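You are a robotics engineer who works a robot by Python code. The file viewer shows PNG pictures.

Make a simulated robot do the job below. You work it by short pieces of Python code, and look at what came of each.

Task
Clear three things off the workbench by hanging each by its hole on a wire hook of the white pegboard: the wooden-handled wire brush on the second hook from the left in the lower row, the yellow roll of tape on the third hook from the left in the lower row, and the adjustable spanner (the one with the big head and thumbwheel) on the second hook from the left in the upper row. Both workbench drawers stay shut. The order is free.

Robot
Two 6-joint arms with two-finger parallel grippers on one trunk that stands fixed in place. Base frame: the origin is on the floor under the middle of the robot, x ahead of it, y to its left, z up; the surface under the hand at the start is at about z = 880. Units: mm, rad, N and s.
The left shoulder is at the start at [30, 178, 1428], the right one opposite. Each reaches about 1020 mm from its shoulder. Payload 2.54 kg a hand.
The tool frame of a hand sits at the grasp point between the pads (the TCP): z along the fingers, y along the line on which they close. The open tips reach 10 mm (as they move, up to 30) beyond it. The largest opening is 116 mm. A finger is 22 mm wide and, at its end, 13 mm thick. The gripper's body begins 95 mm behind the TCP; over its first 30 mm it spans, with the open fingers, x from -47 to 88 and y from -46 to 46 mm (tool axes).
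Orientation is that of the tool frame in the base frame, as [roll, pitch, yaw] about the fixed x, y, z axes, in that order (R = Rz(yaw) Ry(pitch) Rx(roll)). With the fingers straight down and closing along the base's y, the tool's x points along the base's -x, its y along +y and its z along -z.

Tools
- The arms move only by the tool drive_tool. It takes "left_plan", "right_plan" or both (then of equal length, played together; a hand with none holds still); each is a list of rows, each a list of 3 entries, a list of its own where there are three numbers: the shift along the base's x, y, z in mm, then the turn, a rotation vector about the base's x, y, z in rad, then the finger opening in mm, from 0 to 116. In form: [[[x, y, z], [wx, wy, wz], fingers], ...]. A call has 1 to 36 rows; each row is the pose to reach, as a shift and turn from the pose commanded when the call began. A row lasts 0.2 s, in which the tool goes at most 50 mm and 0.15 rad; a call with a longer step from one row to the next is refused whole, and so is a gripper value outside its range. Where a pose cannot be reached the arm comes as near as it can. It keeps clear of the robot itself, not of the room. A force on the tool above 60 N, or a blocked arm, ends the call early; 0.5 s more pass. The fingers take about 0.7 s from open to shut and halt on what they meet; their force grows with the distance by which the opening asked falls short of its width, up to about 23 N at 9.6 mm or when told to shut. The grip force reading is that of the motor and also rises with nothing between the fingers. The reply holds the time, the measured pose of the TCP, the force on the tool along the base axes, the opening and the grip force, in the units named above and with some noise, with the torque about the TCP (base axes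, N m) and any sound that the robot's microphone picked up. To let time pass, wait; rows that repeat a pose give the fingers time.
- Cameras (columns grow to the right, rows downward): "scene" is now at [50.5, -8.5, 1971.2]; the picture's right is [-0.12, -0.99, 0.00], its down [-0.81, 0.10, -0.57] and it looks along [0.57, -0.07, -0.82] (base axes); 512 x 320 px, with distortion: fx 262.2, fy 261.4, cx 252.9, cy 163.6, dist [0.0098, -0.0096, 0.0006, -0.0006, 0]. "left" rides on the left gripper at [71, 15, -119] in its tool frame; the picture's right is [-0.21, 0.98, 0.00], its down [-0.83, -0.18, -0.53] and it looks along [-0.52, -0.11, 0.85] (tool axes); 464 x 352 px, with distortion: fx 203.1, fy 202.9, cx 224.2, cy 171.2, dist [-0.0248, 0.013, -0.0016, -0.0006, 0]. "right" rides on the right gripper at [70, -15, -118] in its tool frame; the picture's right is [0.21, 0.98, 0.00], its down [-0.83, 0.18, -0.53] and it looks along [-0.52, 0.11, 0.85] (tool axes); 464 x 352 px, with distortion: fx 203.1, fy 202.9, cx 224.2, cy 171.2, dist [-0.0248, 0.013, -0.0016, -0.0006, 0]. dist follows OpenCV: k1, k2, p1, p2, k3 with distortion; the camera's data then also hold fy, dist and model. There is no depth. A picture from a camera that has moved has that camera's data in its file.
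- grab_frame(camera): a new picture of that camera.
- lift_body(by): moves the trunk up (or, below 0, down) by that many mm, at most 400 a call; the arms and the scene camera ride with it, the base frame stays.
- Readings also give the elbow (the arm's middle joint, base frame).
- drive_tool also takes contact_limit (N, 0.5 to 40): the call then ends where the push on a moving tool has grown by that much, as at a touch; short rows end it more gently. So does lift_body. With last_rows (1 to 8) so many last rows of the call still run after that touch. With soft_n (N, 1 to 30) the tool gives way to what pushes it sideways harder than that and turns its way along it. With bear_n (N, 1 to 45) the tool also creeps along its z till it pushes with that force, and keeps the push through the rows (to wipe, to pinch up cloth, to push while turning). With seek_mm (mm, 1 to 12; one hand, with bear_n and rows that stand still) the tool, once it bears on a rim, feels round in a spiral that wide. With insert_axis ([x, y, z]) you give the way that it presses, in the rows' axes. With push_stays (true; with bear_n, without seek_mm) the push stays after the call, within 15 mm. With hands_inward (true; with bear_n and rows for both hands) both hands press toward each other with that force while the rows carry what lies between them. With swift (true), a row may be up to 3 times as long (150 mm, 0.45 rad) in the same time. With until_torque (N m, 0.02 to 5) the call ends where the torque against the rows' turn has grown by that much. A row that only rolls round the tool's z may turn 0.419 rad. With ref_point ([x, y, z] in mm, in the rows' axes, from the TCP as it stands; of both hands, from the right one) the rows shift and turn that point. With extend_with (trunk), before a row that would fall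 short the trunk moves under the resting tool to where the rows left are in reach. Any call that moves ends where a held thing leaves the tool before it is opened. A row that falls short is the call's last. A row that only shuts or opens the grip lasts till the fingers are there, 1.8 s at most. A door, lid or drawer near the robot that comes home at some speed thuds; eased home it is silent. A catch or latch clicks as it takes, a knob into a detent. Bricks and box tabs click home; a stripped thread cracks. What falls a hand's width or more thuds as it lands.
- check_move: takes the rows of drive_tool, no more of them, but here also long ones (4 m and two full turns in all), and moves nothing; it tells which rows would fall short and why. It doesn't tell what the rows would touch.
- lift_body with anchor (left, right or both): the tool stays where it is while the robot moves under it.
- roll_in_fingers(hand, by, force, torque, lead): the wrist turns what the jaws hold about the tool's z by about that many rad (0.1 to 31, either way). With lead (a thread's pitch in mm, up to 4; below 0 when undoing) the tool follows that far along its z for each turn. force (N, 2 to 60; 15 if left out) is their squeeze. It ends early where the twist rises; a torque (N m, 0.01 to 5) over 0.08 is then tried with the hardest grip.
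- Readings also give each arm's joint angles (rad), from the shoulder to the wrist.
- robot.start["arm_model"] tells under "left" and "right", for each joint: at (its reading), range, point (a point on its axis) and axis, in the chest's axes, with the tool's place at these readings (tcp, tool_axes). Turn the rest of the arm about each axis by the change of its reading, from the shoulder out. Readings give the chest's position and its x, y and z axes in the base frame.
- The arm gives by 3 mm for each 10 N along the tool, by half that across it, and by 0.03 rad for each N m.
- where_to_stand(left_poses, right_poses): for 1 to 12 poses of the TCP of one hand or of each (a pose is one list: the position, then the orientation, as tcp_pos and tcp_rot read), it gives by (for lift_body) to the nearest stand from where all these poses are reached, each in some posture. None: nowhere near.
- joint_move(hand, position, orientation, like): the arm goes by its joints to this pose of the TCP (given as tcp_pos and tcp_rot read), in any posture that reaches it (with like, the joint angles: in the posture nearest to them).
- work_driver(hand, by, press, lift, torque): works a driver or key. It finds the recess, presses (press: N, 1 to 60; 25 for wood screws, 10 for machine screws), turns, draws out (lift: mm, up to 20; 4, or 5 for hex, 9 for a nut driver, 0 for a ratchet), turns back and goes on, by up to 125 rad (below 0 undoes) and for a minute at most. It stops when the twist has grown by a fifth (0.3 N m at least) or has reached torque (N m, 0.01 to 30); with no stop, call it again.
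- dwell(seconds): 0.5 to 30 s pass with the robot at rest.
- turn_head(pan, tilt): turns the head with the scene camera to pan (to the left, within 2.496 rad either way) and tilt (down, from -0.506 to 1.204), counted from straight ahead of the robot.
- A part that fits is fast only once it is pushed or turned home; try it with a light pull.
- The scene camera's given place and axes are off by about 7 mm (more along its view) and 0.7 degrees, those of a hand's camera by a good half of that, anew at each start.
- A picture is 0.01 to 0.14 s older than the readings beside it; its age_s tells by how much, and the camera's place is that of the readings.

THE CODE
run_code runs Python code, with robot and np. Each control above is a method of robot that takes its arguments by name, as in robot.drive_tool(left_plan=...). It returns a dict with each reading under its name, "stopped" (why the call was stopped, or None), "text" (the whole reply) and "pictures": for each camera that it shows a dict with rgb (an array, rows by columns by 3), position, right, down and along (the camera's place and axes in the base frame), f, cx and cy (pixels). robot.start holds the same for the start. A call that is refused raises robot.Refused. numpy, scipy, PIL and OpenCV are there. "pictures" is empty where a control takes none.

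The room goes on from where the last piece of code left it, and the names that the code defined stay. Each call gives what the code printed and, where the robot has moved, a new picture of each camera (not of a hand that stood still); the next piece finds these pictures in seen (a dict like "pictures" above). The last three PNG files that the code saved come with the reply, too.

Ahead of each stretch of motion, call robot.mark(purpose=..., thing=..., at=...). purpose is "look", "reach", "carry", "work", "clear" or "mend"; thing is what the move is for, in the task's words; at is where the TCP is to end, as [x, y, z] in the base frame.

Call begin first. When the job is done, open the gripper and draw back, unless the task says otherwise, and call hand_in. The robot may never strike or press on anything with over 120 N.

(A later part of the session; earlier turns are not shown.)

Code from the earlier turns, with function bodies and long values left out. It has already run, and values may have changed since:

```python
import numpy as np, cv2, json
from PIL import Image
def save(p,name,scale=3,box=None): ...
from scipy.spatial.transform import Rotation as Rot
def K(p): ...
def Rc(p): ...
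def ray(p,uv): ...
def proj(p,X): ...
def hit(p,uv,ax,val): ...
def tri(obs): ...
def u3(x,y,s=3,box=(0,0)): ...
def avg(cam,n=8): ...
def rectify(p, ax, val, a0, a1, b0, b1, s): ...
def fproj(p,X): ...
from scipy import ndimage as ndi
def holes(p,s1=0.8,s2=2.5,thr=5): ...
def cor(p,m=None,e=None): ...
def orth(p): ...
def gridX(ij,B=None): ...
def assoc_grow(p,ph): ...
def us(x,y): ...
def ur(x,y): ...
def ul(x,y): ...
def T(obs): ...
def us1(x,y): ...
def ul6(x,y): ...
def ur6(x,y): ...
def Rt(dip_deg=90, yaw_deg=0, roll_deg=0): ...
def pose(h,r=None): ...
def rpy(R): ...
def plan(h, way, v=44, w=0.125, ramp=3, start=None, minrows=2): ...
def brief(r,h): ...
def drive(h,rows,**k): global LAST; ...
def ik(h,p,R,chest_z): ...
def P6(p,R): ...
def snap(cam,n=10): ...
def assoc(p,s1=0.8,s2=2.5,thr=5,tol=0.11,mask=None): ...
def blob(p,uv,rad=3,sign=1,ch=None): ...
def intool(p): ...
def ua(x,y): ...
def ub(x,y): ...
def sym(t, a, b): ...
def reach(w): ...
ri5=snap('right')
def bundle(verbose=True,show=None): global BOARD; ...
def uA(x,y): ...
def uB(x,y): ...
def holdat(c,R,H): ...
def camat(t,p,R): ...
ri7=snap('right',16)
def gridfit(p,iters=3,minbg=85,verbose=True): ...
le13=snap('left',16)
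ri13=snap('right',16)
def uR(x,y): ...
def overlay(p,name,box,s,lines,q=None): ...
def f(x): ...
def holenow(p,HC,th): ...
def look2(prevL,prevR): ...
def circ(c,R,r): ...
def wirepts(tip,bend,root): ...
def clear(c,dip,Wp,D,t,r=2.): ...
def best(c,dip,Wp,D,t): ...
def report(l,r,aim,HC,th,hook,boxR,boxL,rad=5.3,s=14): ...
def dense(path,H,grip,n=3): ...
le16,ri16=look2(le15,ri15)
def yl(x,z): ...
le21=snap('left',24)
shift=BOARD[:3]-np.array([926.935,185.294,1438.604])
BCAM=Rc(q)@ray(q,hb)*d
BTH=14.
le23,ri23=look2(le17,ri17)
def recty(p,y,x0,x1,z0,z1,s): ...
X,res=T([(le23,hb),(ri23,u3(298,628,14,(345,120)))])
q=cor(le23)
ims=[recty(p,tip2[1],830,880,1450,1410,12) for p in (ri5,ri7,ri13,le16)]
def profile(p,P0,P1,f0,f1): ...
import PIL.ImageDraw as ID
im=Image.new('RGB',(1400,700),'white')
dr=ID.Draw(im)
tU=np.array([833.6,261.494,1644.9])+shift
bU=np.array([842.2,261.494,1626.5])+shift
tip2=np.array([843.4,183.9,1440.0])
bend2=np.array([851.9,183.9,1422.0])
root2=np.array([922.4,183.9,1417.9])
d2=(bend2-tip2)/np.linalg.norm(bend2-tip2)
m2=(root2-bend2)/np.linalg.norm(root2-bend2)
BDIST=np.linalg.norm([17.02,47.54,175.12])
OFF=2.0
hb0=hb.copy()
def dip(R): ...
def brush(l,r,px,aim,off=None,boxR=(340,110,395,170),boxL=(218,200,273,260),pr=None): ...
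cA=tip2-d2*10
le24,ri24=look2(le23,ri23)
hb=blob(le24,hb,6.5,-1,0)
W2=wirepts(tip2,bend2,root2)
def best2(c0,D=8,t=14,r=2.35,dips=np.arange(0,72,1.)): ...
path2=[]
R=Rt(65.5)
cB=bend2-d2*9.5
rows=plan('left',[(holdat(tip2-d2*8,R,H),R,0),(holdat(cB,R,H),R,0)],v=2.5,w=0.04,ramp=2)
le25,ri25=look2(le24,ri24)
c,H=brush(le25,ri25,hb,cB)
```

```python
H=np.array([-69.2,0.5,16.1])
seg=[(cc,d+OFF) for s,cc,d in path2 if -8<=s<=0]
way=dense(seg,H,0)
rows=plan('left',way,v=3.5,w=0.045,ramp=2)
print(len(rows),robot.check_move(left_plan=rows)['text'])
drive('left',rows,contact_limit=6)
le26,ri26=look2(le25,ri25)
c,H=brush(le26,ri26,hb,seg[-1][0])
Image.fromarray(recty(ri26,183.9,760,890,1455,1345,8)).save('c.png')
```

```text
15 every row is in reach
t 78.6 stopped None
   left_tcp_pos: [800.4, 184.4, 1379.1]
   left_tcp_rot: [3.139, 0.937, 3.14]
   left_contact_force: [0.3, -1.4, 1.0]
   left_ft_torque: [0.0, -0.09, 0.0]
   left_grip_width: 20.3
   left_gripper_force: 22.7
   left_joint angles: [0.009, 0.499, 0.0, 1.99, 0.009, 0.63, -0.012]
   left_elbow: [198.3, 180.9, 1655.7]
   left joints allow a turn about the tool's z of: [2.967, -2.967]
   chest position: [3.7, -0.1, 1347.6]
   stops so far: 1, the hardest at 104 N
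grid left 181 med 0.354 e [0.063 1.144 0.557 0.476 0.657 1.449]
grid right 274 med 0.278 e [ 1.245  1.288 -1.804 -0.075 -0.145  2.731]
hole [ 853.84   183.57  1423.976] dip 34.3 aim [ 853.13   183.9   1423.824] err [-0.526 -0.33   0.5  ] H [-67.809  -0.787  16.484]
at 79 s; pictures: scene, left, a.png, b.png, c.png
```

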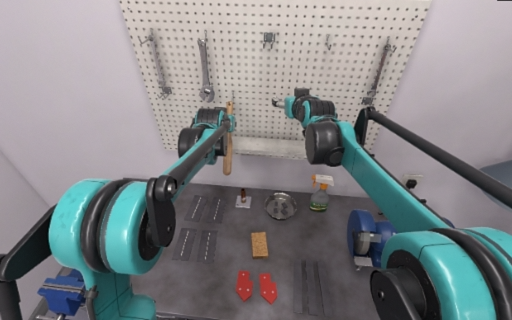

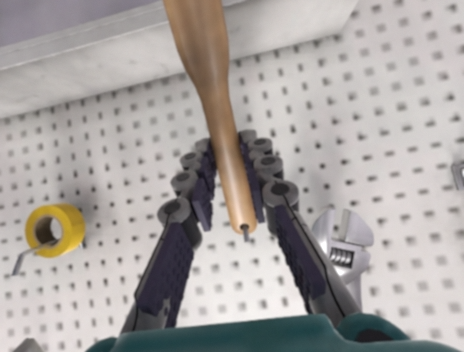

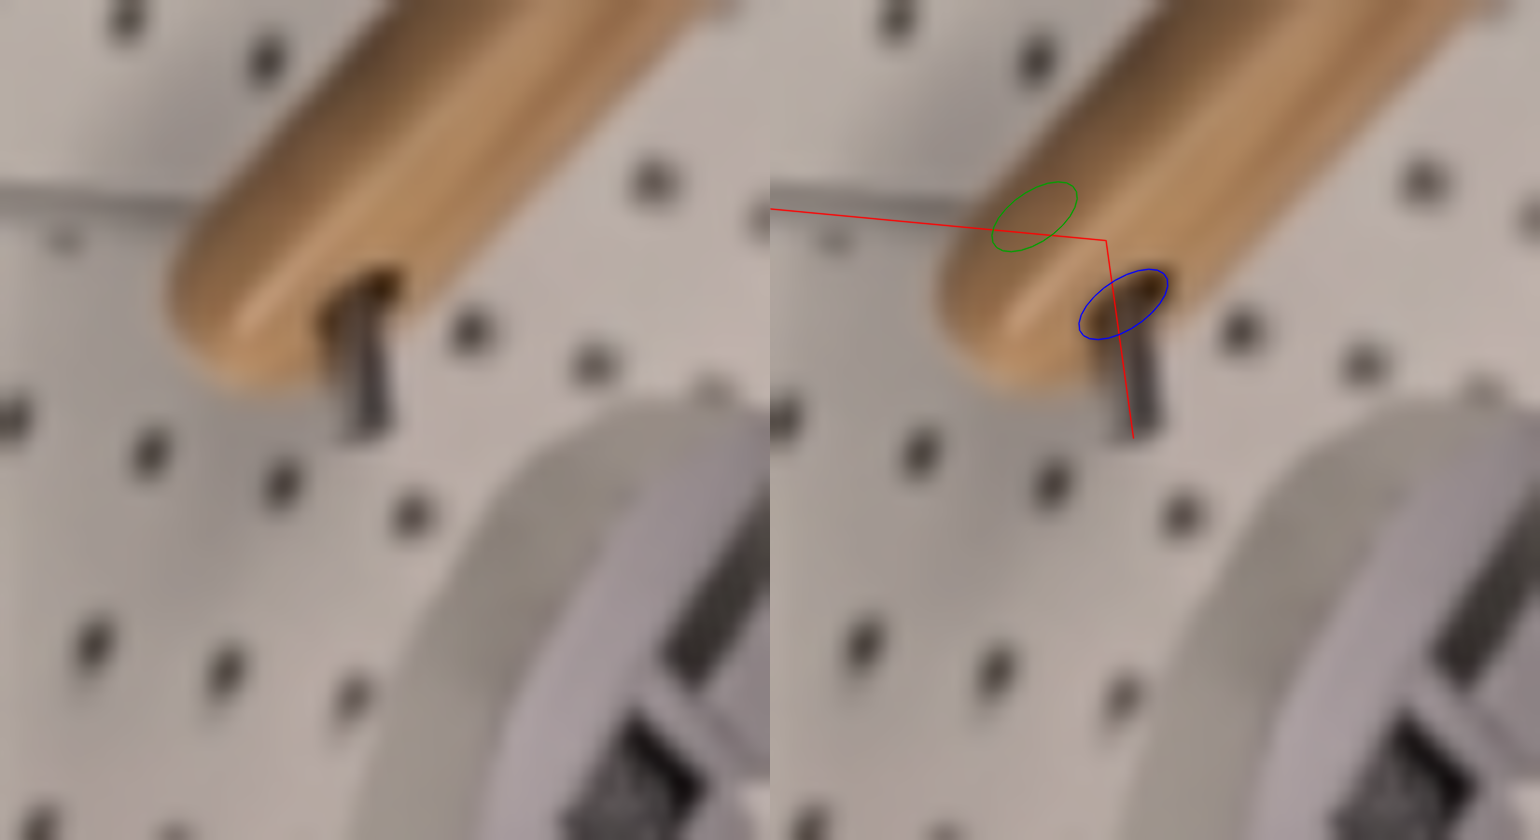

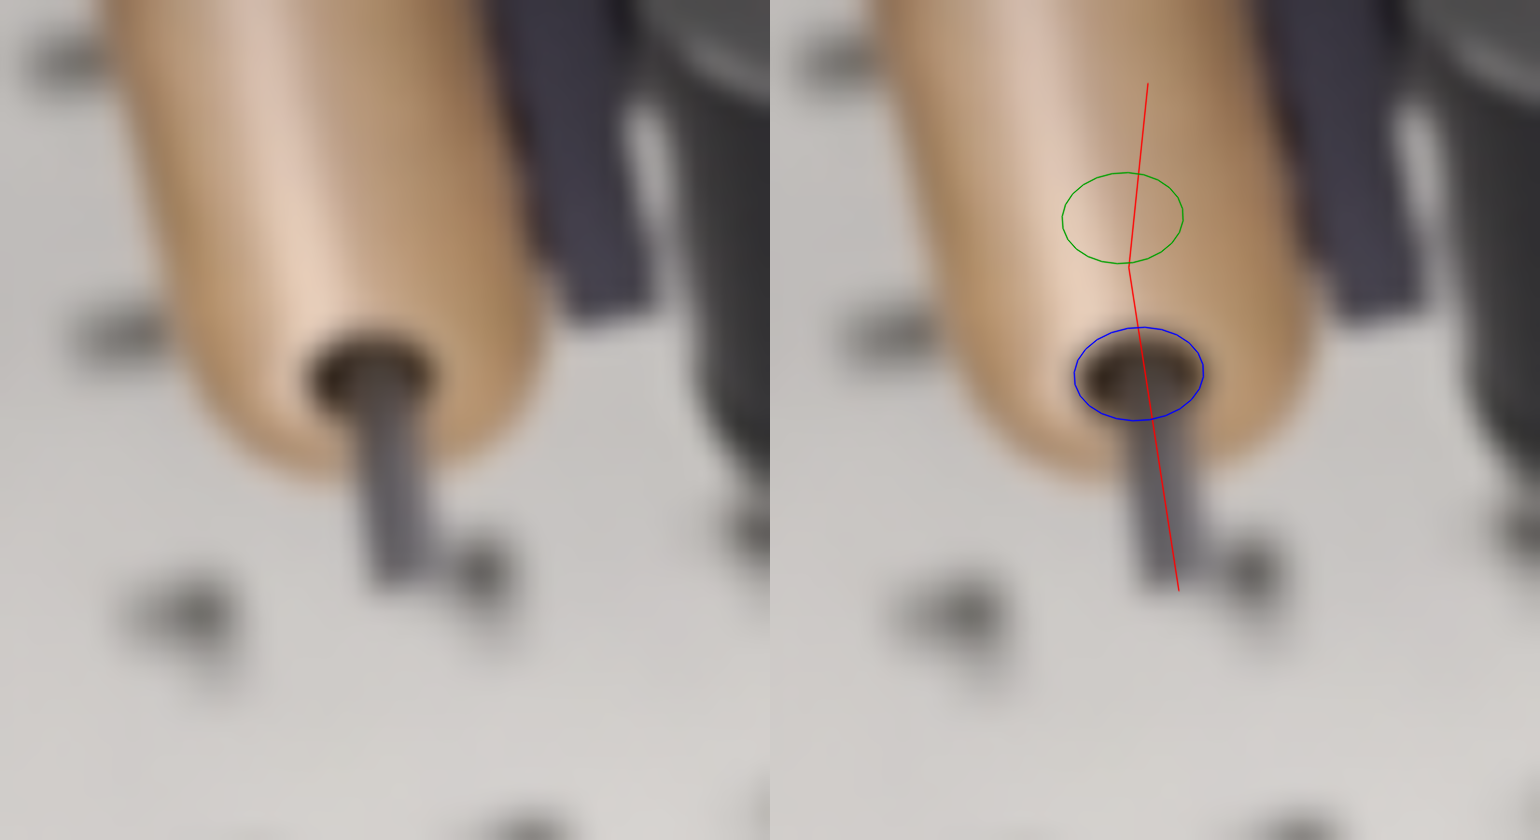

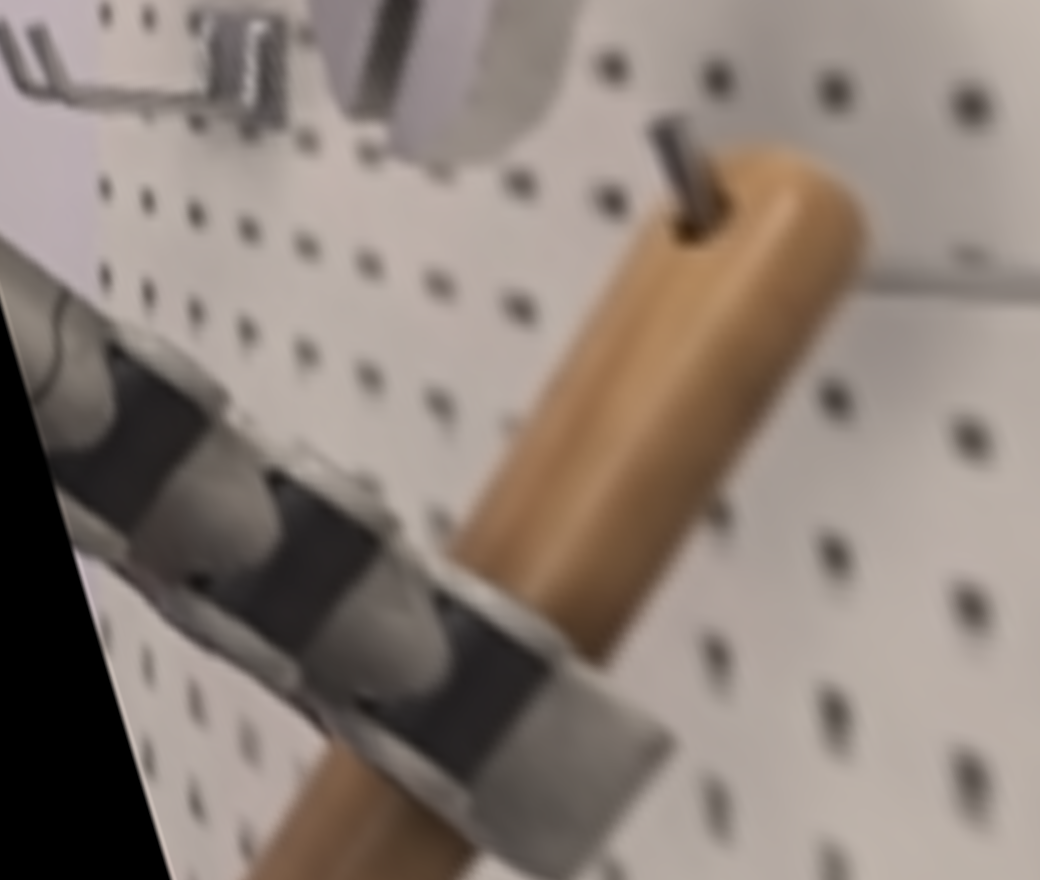

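```python
H=np.array([-68.2,-0.6,16.3])
seg=[(cc,d+OFF) for s,cc,d in path2 if 2<=s<=6]
way=dense(seg,H,0)
rows=plan('left',way,v=2.5,w=0.03,ramp=2)
print(len(rows),robot.check_move(left_plan=rows)['text'])
drive('left',rows,contact_limit=2.5)
le27,ri27=look2(le26,ri26);sc27=snap('scene',3)
c,H=brush(le27,ri27,hb,seg[-1][0])
save(le27,'b.png',3);save(ri27,'c.png',3)
```

```text
13 every row is in reach
t 79.7 stopped stopped in row 3 (left hand): the force on the tool changed by as much as was asked; the commanded pose now lies on the row's line, as far along as the tool got
   left_tcp_pos: [800.7, 184.0, 1376.3]
   left_tcp_rot: [3.137, 0.957, 3.137]
   left_contact_force: [4.3, -0.9, 0.5]
   left_ft_torque: [0.03, 0.08, -0.01]
   left_grip_width: 20.3
   left_gripper_force: 23.0
   left_joint angles: [0.009, 0.497, 0.0, 2.004, 0.007, 0.611, -0.014]
   left_elbow: [200.5, 177.7, 1660.2]
   left joints allow a turn about the tool's z of: [2.967, -2.967]
   chest position: [4.6, -0.1, 1347.5]
   stops so far: 1, the hardest at 104 N
   stopped in row 3 (left hand): the force on the tool changed by as much as was asked; the commanded pose now lies on the row's line, as far along as the tool got
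grid left 185 med 0.347 e [-0.34   1.171  0.603  0.672 -0.511  0.453]
grid right 274 med 0.279 e [ 1.723  0.108 -0.758 -0.676  0.209 -1.445]
hole [ 854.163  183.602 1423.819] dip 33.2 aim [ 857.942  183.9   1421.845] err [ 0.414 -0.296 -4.243] H [-69.64   -0.227  16.335]
at 80 s; pictures: scene, a.png, b.png, c.png
```

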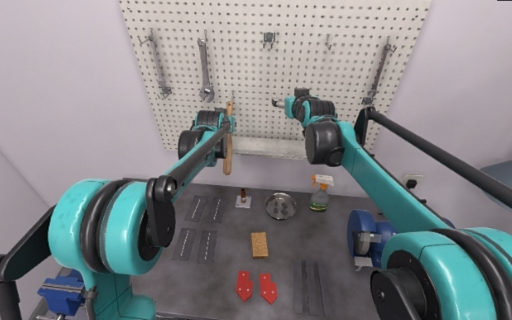

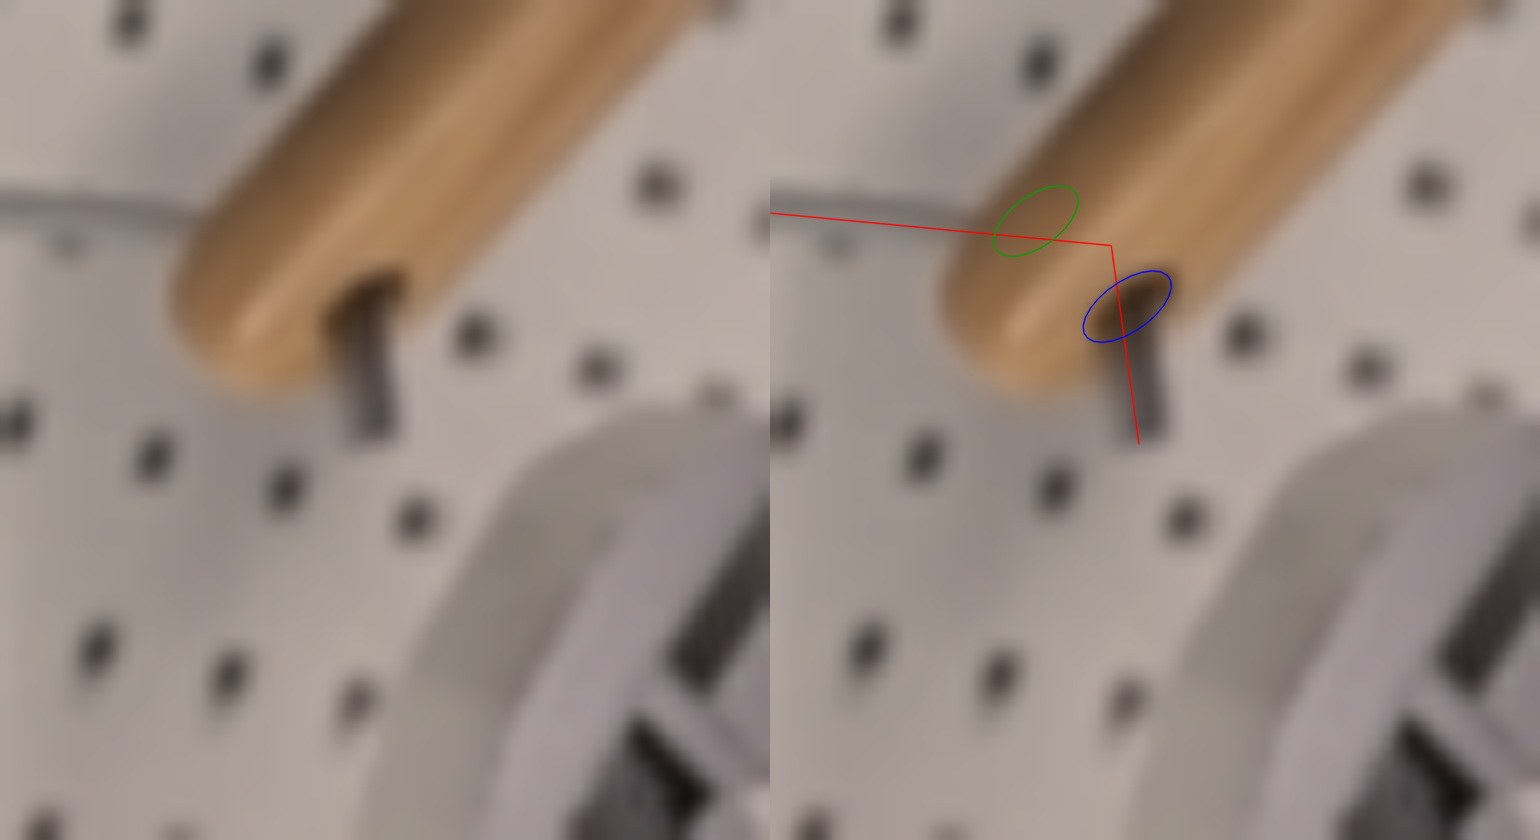

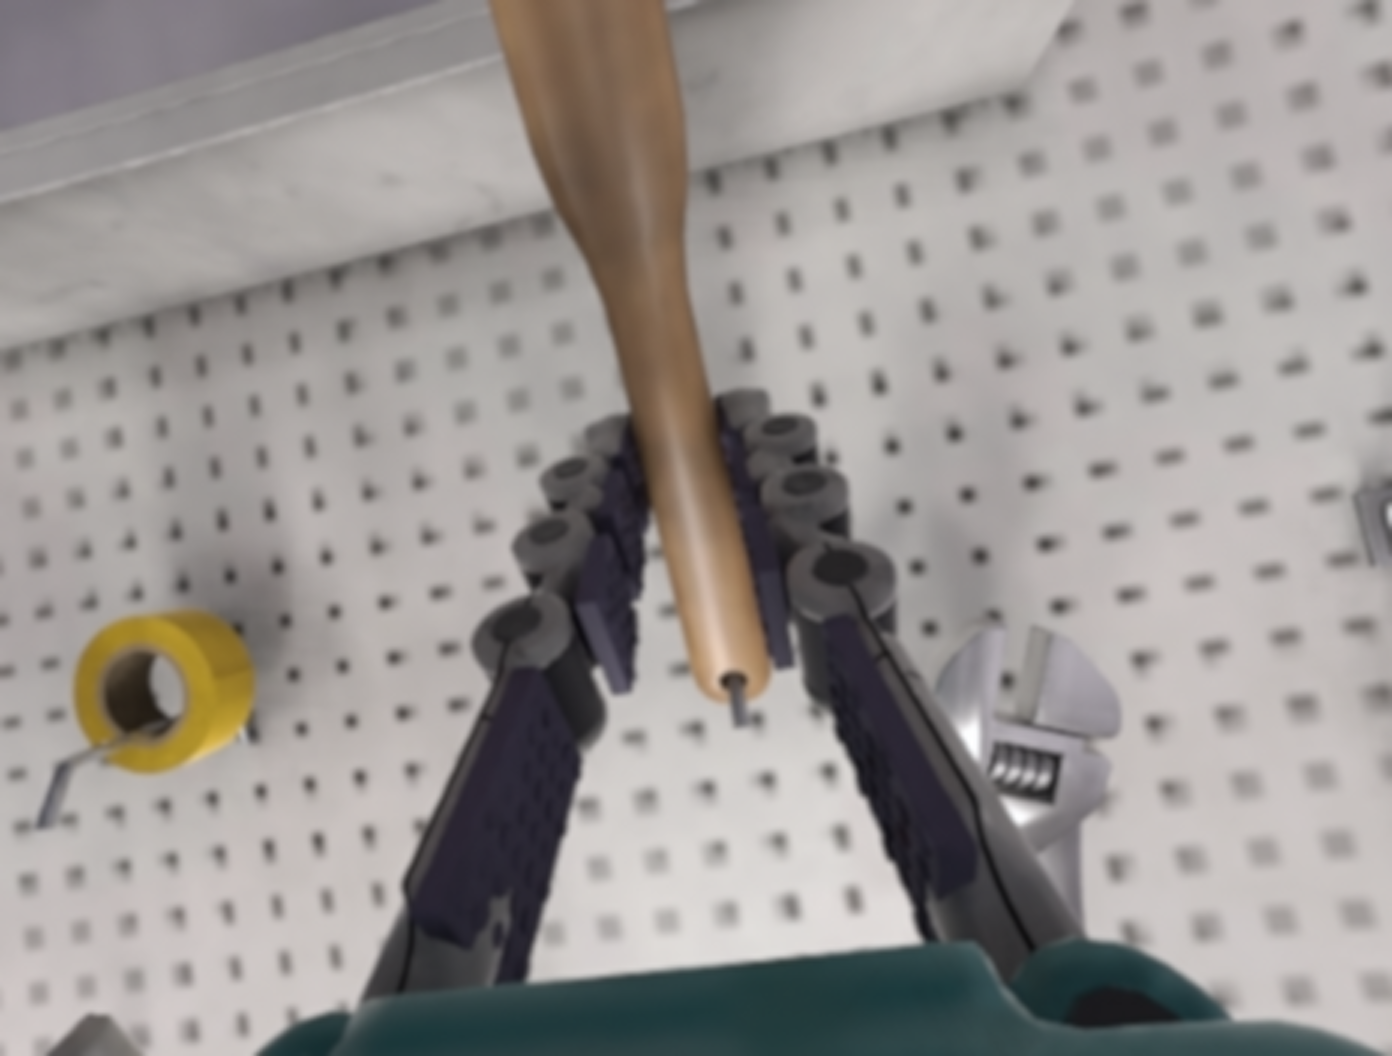

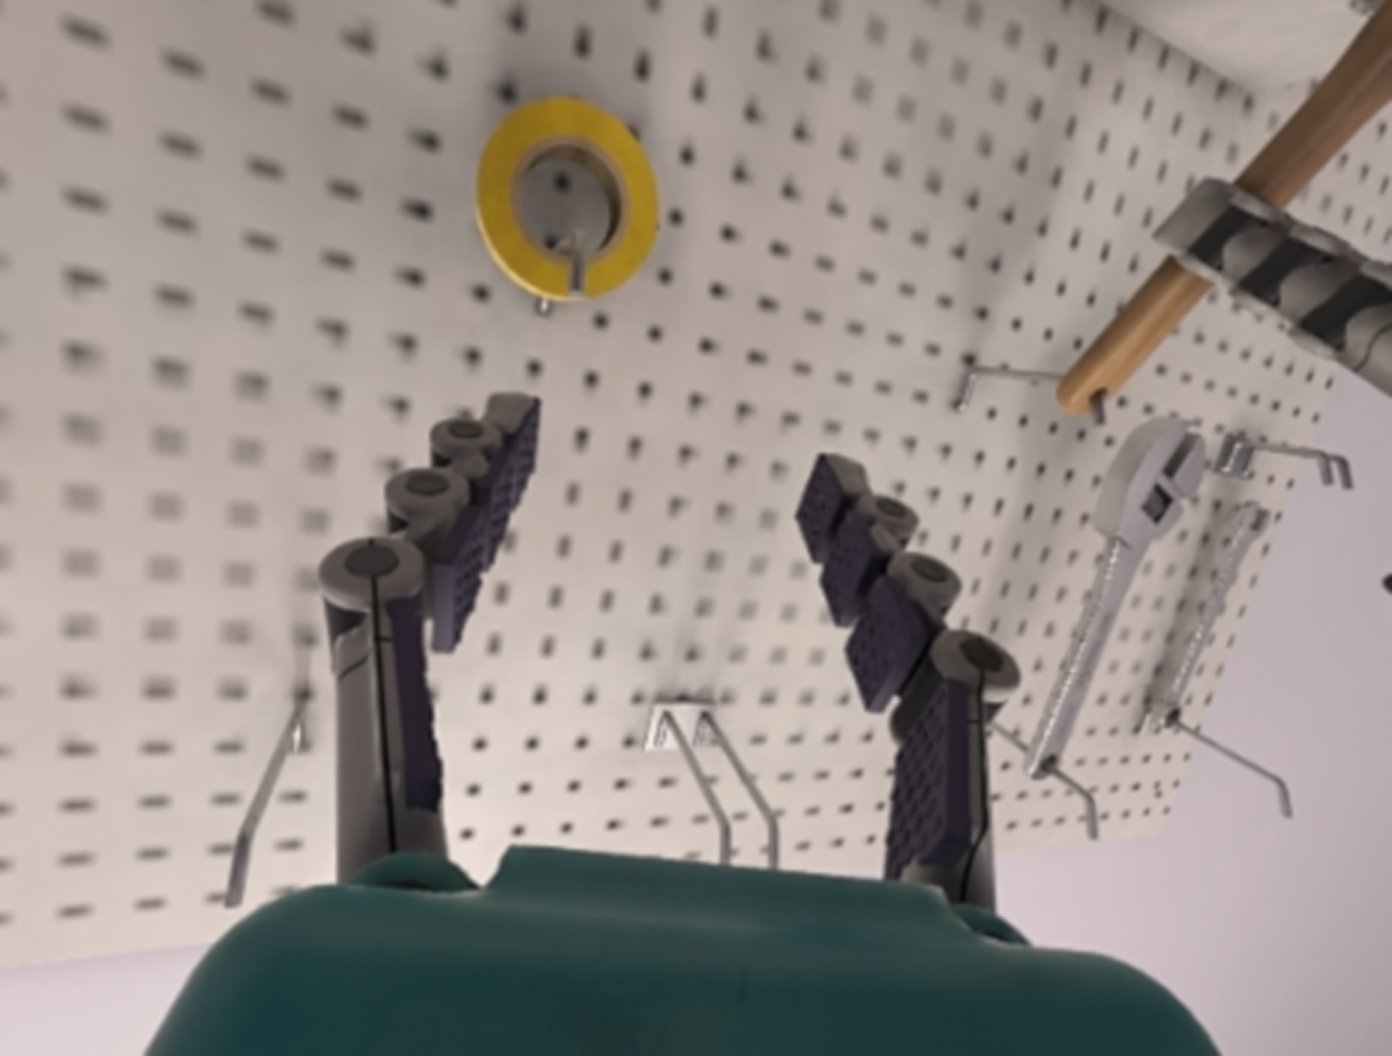

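```python
H=np.array([-69.5,-0.2,16.2])
lead=np.array([1.0,0,0.3])
seg=[(cc+lead,d+OFF) for s,cc,d in path2 if 2<=s<=4]
seg=[(np.array([854.9,183.9,1423.9]),34.2)]+seg+[(np.array([857.8,183.9,1422.2]),21.0)]
way=dense(seg,H,0)
rows=plan('left',way,v=2.5,w=0.03,ramp=2)
print(len(rows),robot.check_move(left_plan=rows)['text'])
drive('left',rows,contact_limit=7)
le28,ri28=look2(le27,ri27);sc28=snap('scene',3)
c,H=brush(le28,ri28,hb,seg[-1][0])
save(le28,'b.png',3);save(ri28,'c.png',8,(300,0,464,160))
```

```text
11 every row is in reach
t 82.2 stopped None
   left_tcp_pos: [817.1, 184.3, 1363.8]
   left_tcp_rot: [-3.138, 1.219, -3.141]
   left_contact_force: [0.5, -0.2, -1.9]
   left_ft_torque: [0.03, 0.0, 0.01]
   left_grip_width: 20.3
   left_gripper_force: 23.2
   left_joint angles: [0.01, 0.565, 0.0, 2.21, 0.035, 0.349, -0.037]
   left_elbow: [218.8, 178.6, 1647.3]
   left joints allow a turn about the tool's z of: [2.967, -2.967]
   chest position: [4.1, 0.1, 1347.6]
   stops so far: 1, the hardest at 104 N
grid left 204 med 0.356 e [ 1.211  1.365  1.079  2.142 -0.887  2.231]
grid right 279 med 0.277 e [ 1.729  0.132 -0.726 -0.643  0.195 -1.437]
hole [ 855.88   183.856 1422.855] dip 18.2 aim [ 857.8  183.9 1422.2] err [-0.024 -0.051 -2.028] H [-68.801  -0.41   16.057]
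at 82 s; pictures: scene, left, a.png, b.png, c.png
```

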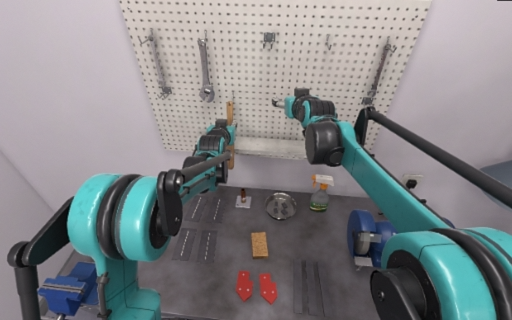

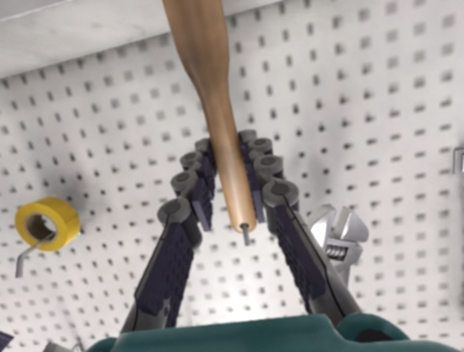

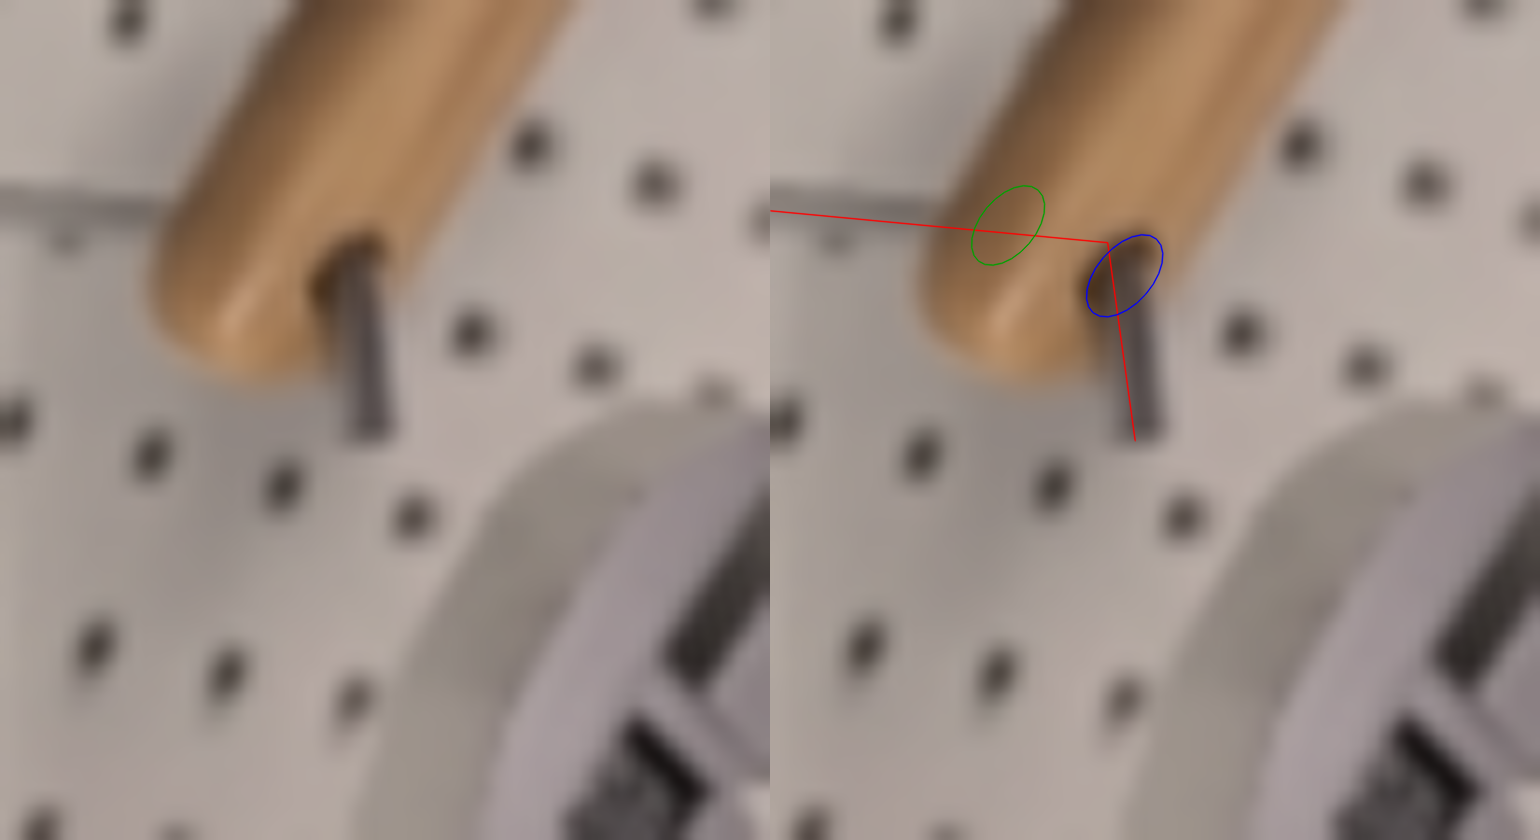

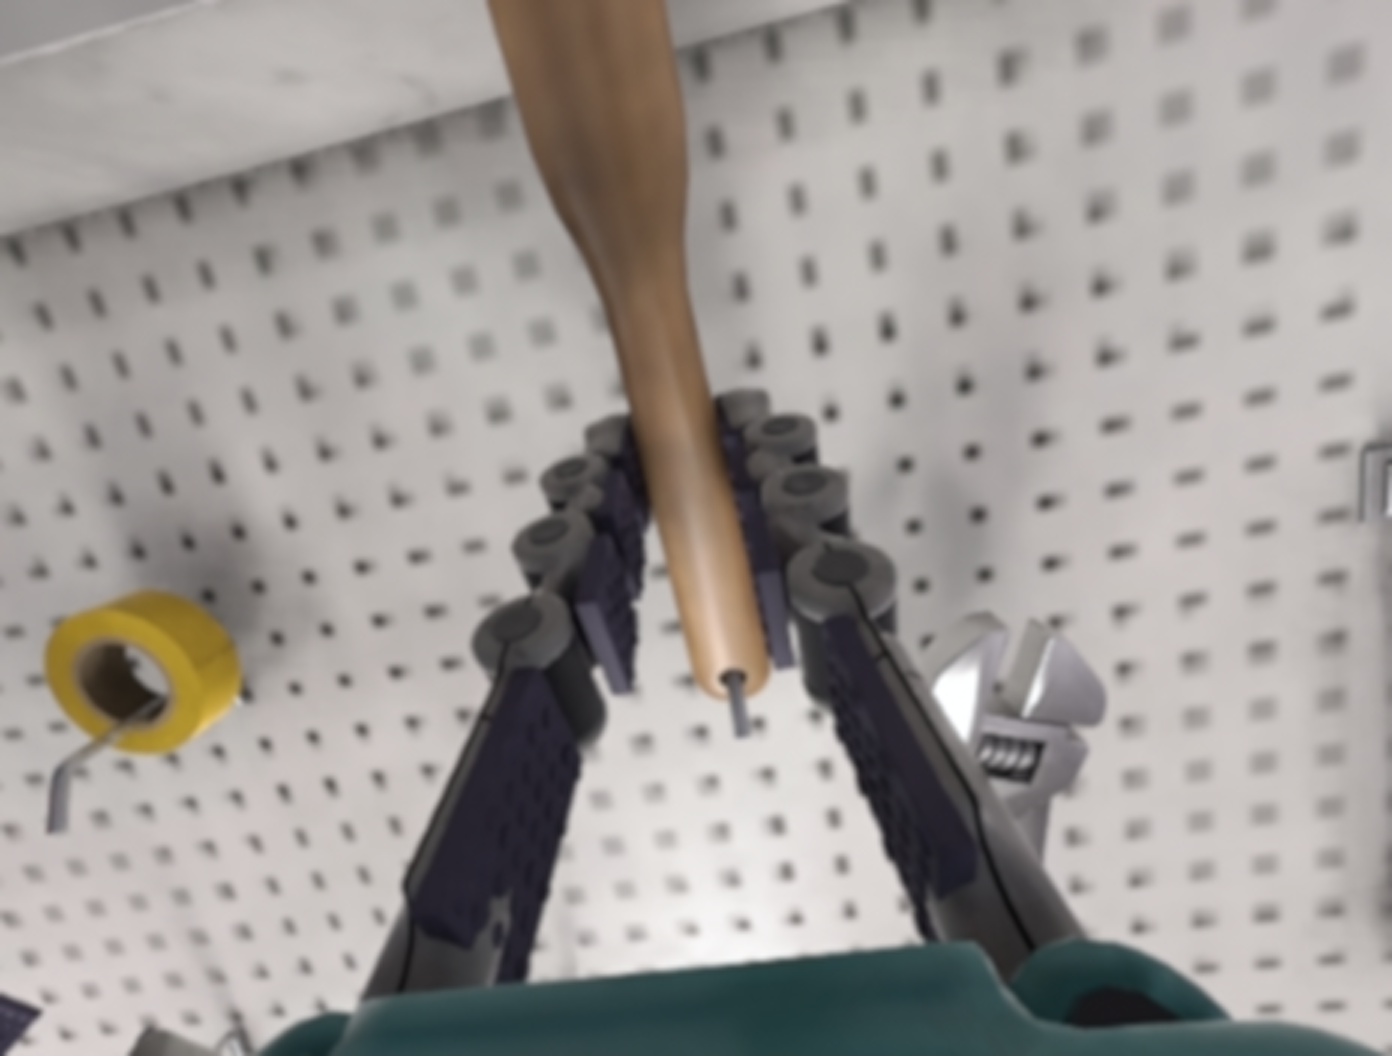

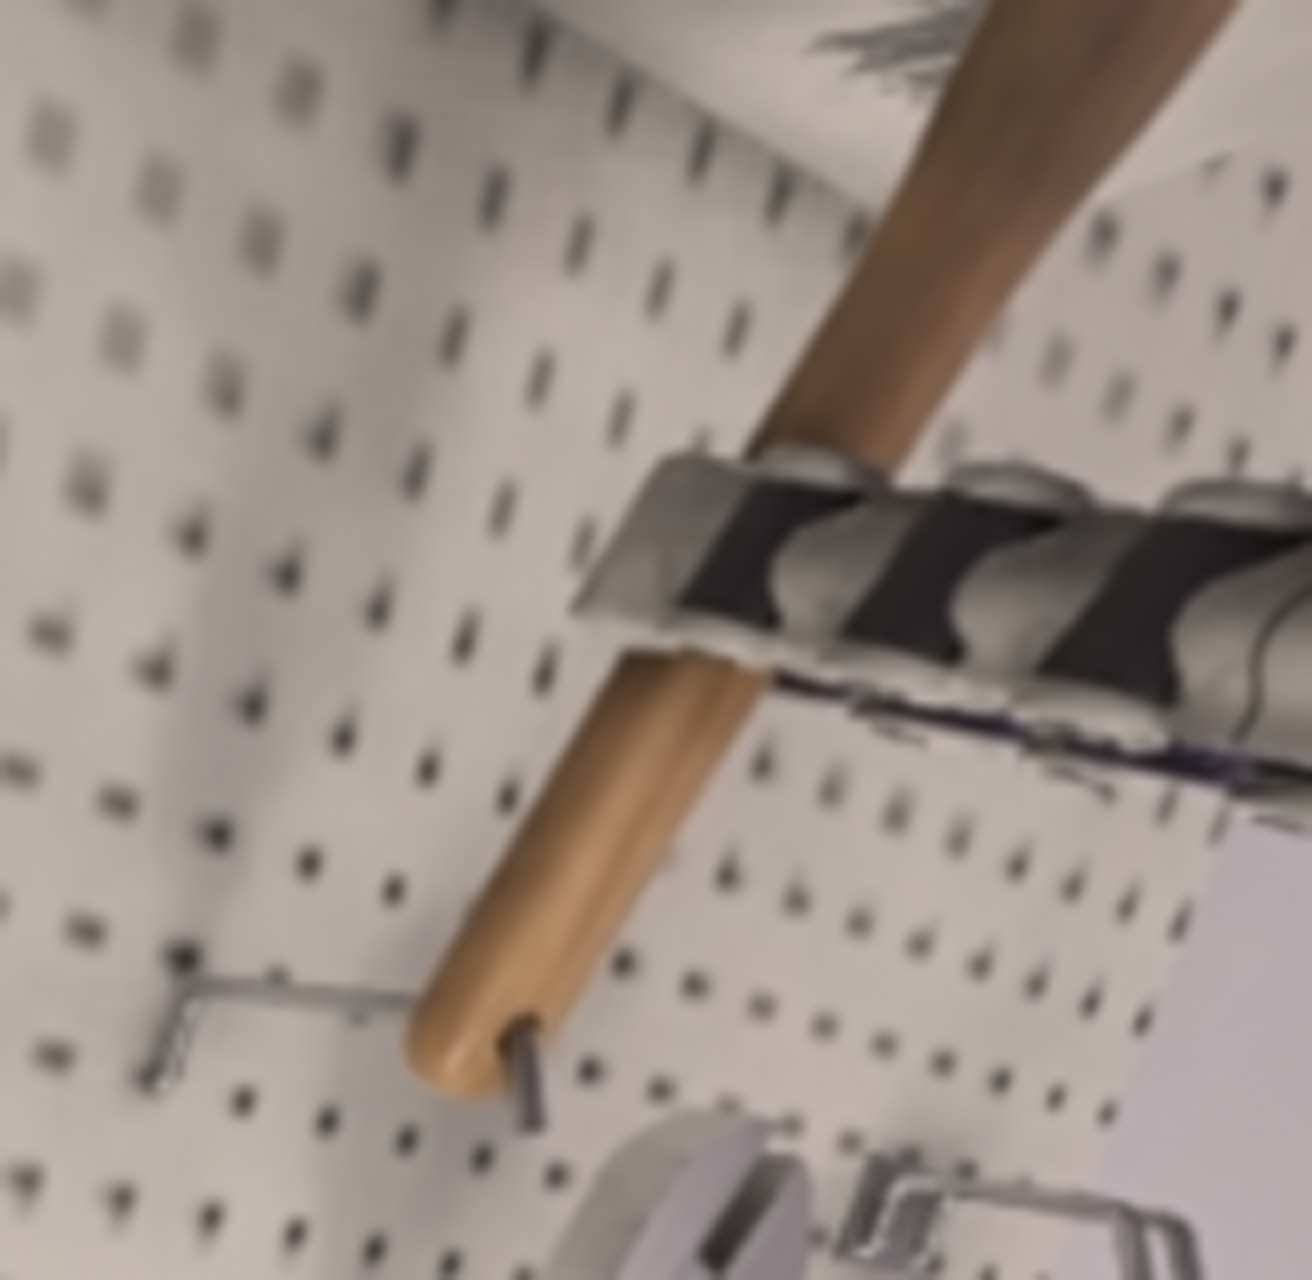

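```python
def edges(p,row):
    v=p['rgbf'][row-1:row+2].mean(0);s=(v[:,0]-v[:,2])/(v[:,0]+1);x=np.arange(150,250,.05);f=np.interp(x,np.arange(len(s)),s);m=x[f>0.2];return round(m[0],2),round(m[-1],2),round(m[-1]-m[0],2)
for n,p in (('21',le21),('23',le23),('25',le25),('26',le26),('27',le27),('28',le28)): print(n,edges(p,5),edges(p,40))
q=cor(ri28)
for y in (170,177,184): print('bristle tip',hit(q,u3(810,45,8,(300,0)),1,y))
# lip's top edge from two left views and one right
def lipline(obs):
    A=[];b=[]
    for p,uv in obs:
        q=cor(p);d=ray(q,uv);n=np.array([d[2],-d[0]]);n/=np.linalg.norm(n);A.append(n);b.append(n@q['position'][[0,2]])
    x=np.linalg.lstsq(np.array(A),np.array(b),rcond=None)[0];return x,np.array(A)@x-b
lip,res=lipline([(le27,u3(200,149)),(le28,u3(100,36)),(le13,u3(400,222,5))]);print('lip',lip,res)
t=le28['R'].T@(np.array([lip[0],184,lip[1]])-le28['tcp']);print('lip in tool',t,'bristle tips at tool z about',931-880+ (t[0])*np.radians(1.1))
save(sc28,'a.png',10,(180,85,280,185));save(sc27,'b.png',10,(180,85,280,185))
```

```text
21 (np.float64(161.9), np.float64(223.15), np.float64(61.25)) (np.float64(171.95), np.float64(229.0), np.float64(57.05))
23 (np.float64(162.3), np.float64(222.6), np.float64(60.3)) (np.float64(172.5), np.float64(227.5), np.float64(55.0))
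25 (np.float64(162.6), np.float64(222.55), np.float64(59.95)) (np.float64(172.5), np.float64(228.1), np.float64(55.6))
26 (np.float64(163.65), np.float64(221.8), np.float64(58.15)) (np.float64(174.1), np.float64(227.8), np.float64(53.7))
27 (np.float64(163.6), np.float64(222.1), np.float64(58.5)) (np.float64(174.2), np.float64(227.75), np.float64(53.55))
28 (np.float64(163.4), np.float64(222.0), np.float64(58.6)) (np.float64(173.7), np.float64(227.9), np.float64(54.2))
bristle tip [ 841.695  170.    1288.429]
bristle tip [ 847.101  177.    1283.315]
bristle tip [ 852.507  184.    1278.201]
lip [ 830.328 1241.765] [ 0.365 -0.26  -0.113]
lip in tool [110.003  -0.112  54.47 ] bristle tips at tool z about 53.11190936413455
at 82 s; pictures: a.png, b.png
```

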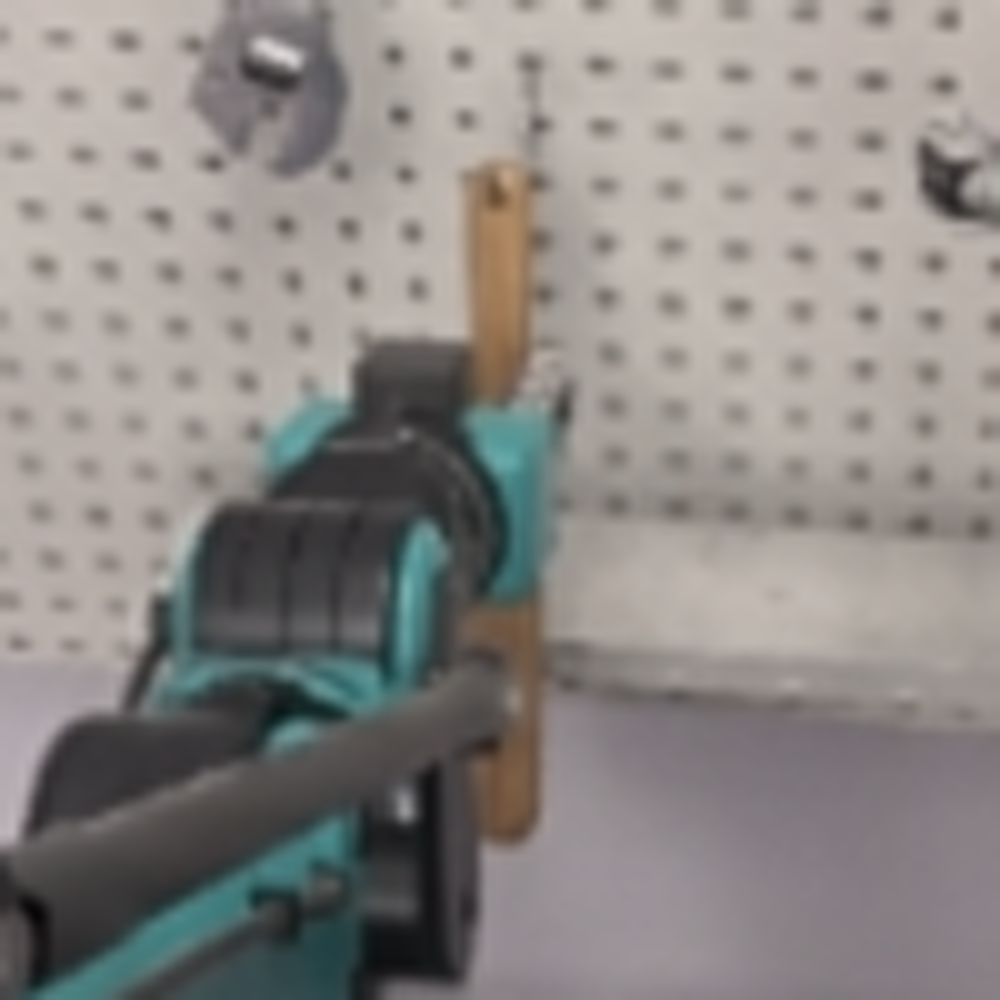

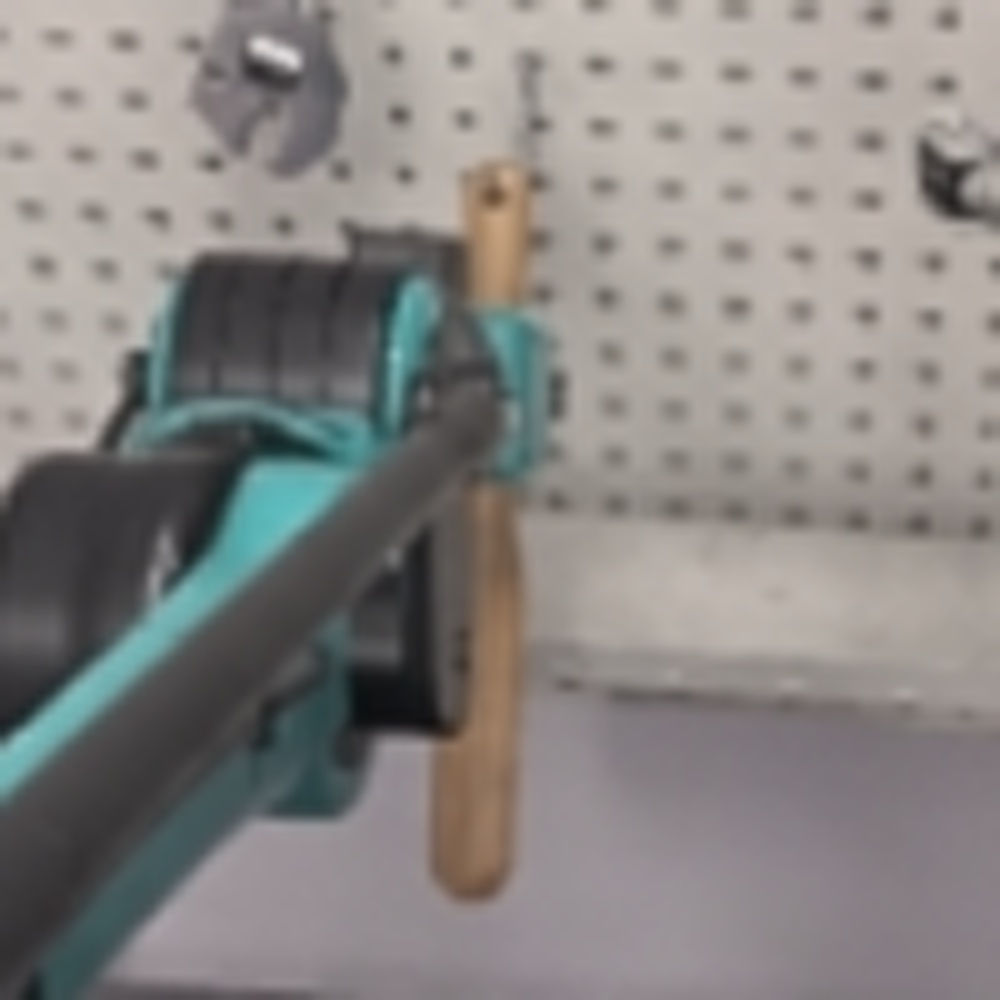

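```python
robot.mark(purpose="clear",thing="wooden-handled wire brush",at=[690,215,1400])
drive('left',[[[0,0,0],[0,0,0],52]])
le29,ri29=look2(le28,ri28)
save(le29,'b.png',3);save(ri29,'c.png',8,(300,0,464,160))
```

```text
t 83.0 stopped None
   left_tcp_pos: [816.9, 182.6, 1364.9]
   left_tcp_rot: [-3.141, 1.227, 3.138]
   left_contact_force: [0.5, 0.9, -0.8]
   left_mean force: [0.26, 0.27, -0.33]
   left_ft_torque: [0.02, 0.0, 0.04]
   left_grip_width: 51.5
   left_gripper_force: 0.1
   left_joint angles: [0.009, 0.569, 0.0, 2.215, 0.031, 0.34, -0.033]
   left_elbow: [220.2, 180.1, 1646.5]
   left joints allow a turn about the tool's z of: [2.967, -2.967]
   chest position: [3.9, 0.0, 1347.6]
   stops so far: 1, the hardest at 104 N
grid left 206 med 0.348 e [-0.711  0.239  1.591  1.121 -0.46   1.884]
grid right 275 med 0.279 e [ 0.427 -0.794 -1.769 -0.708  0.108  0.01 ]
at 83 s; pictures: scene, left, b.png, c.png
```

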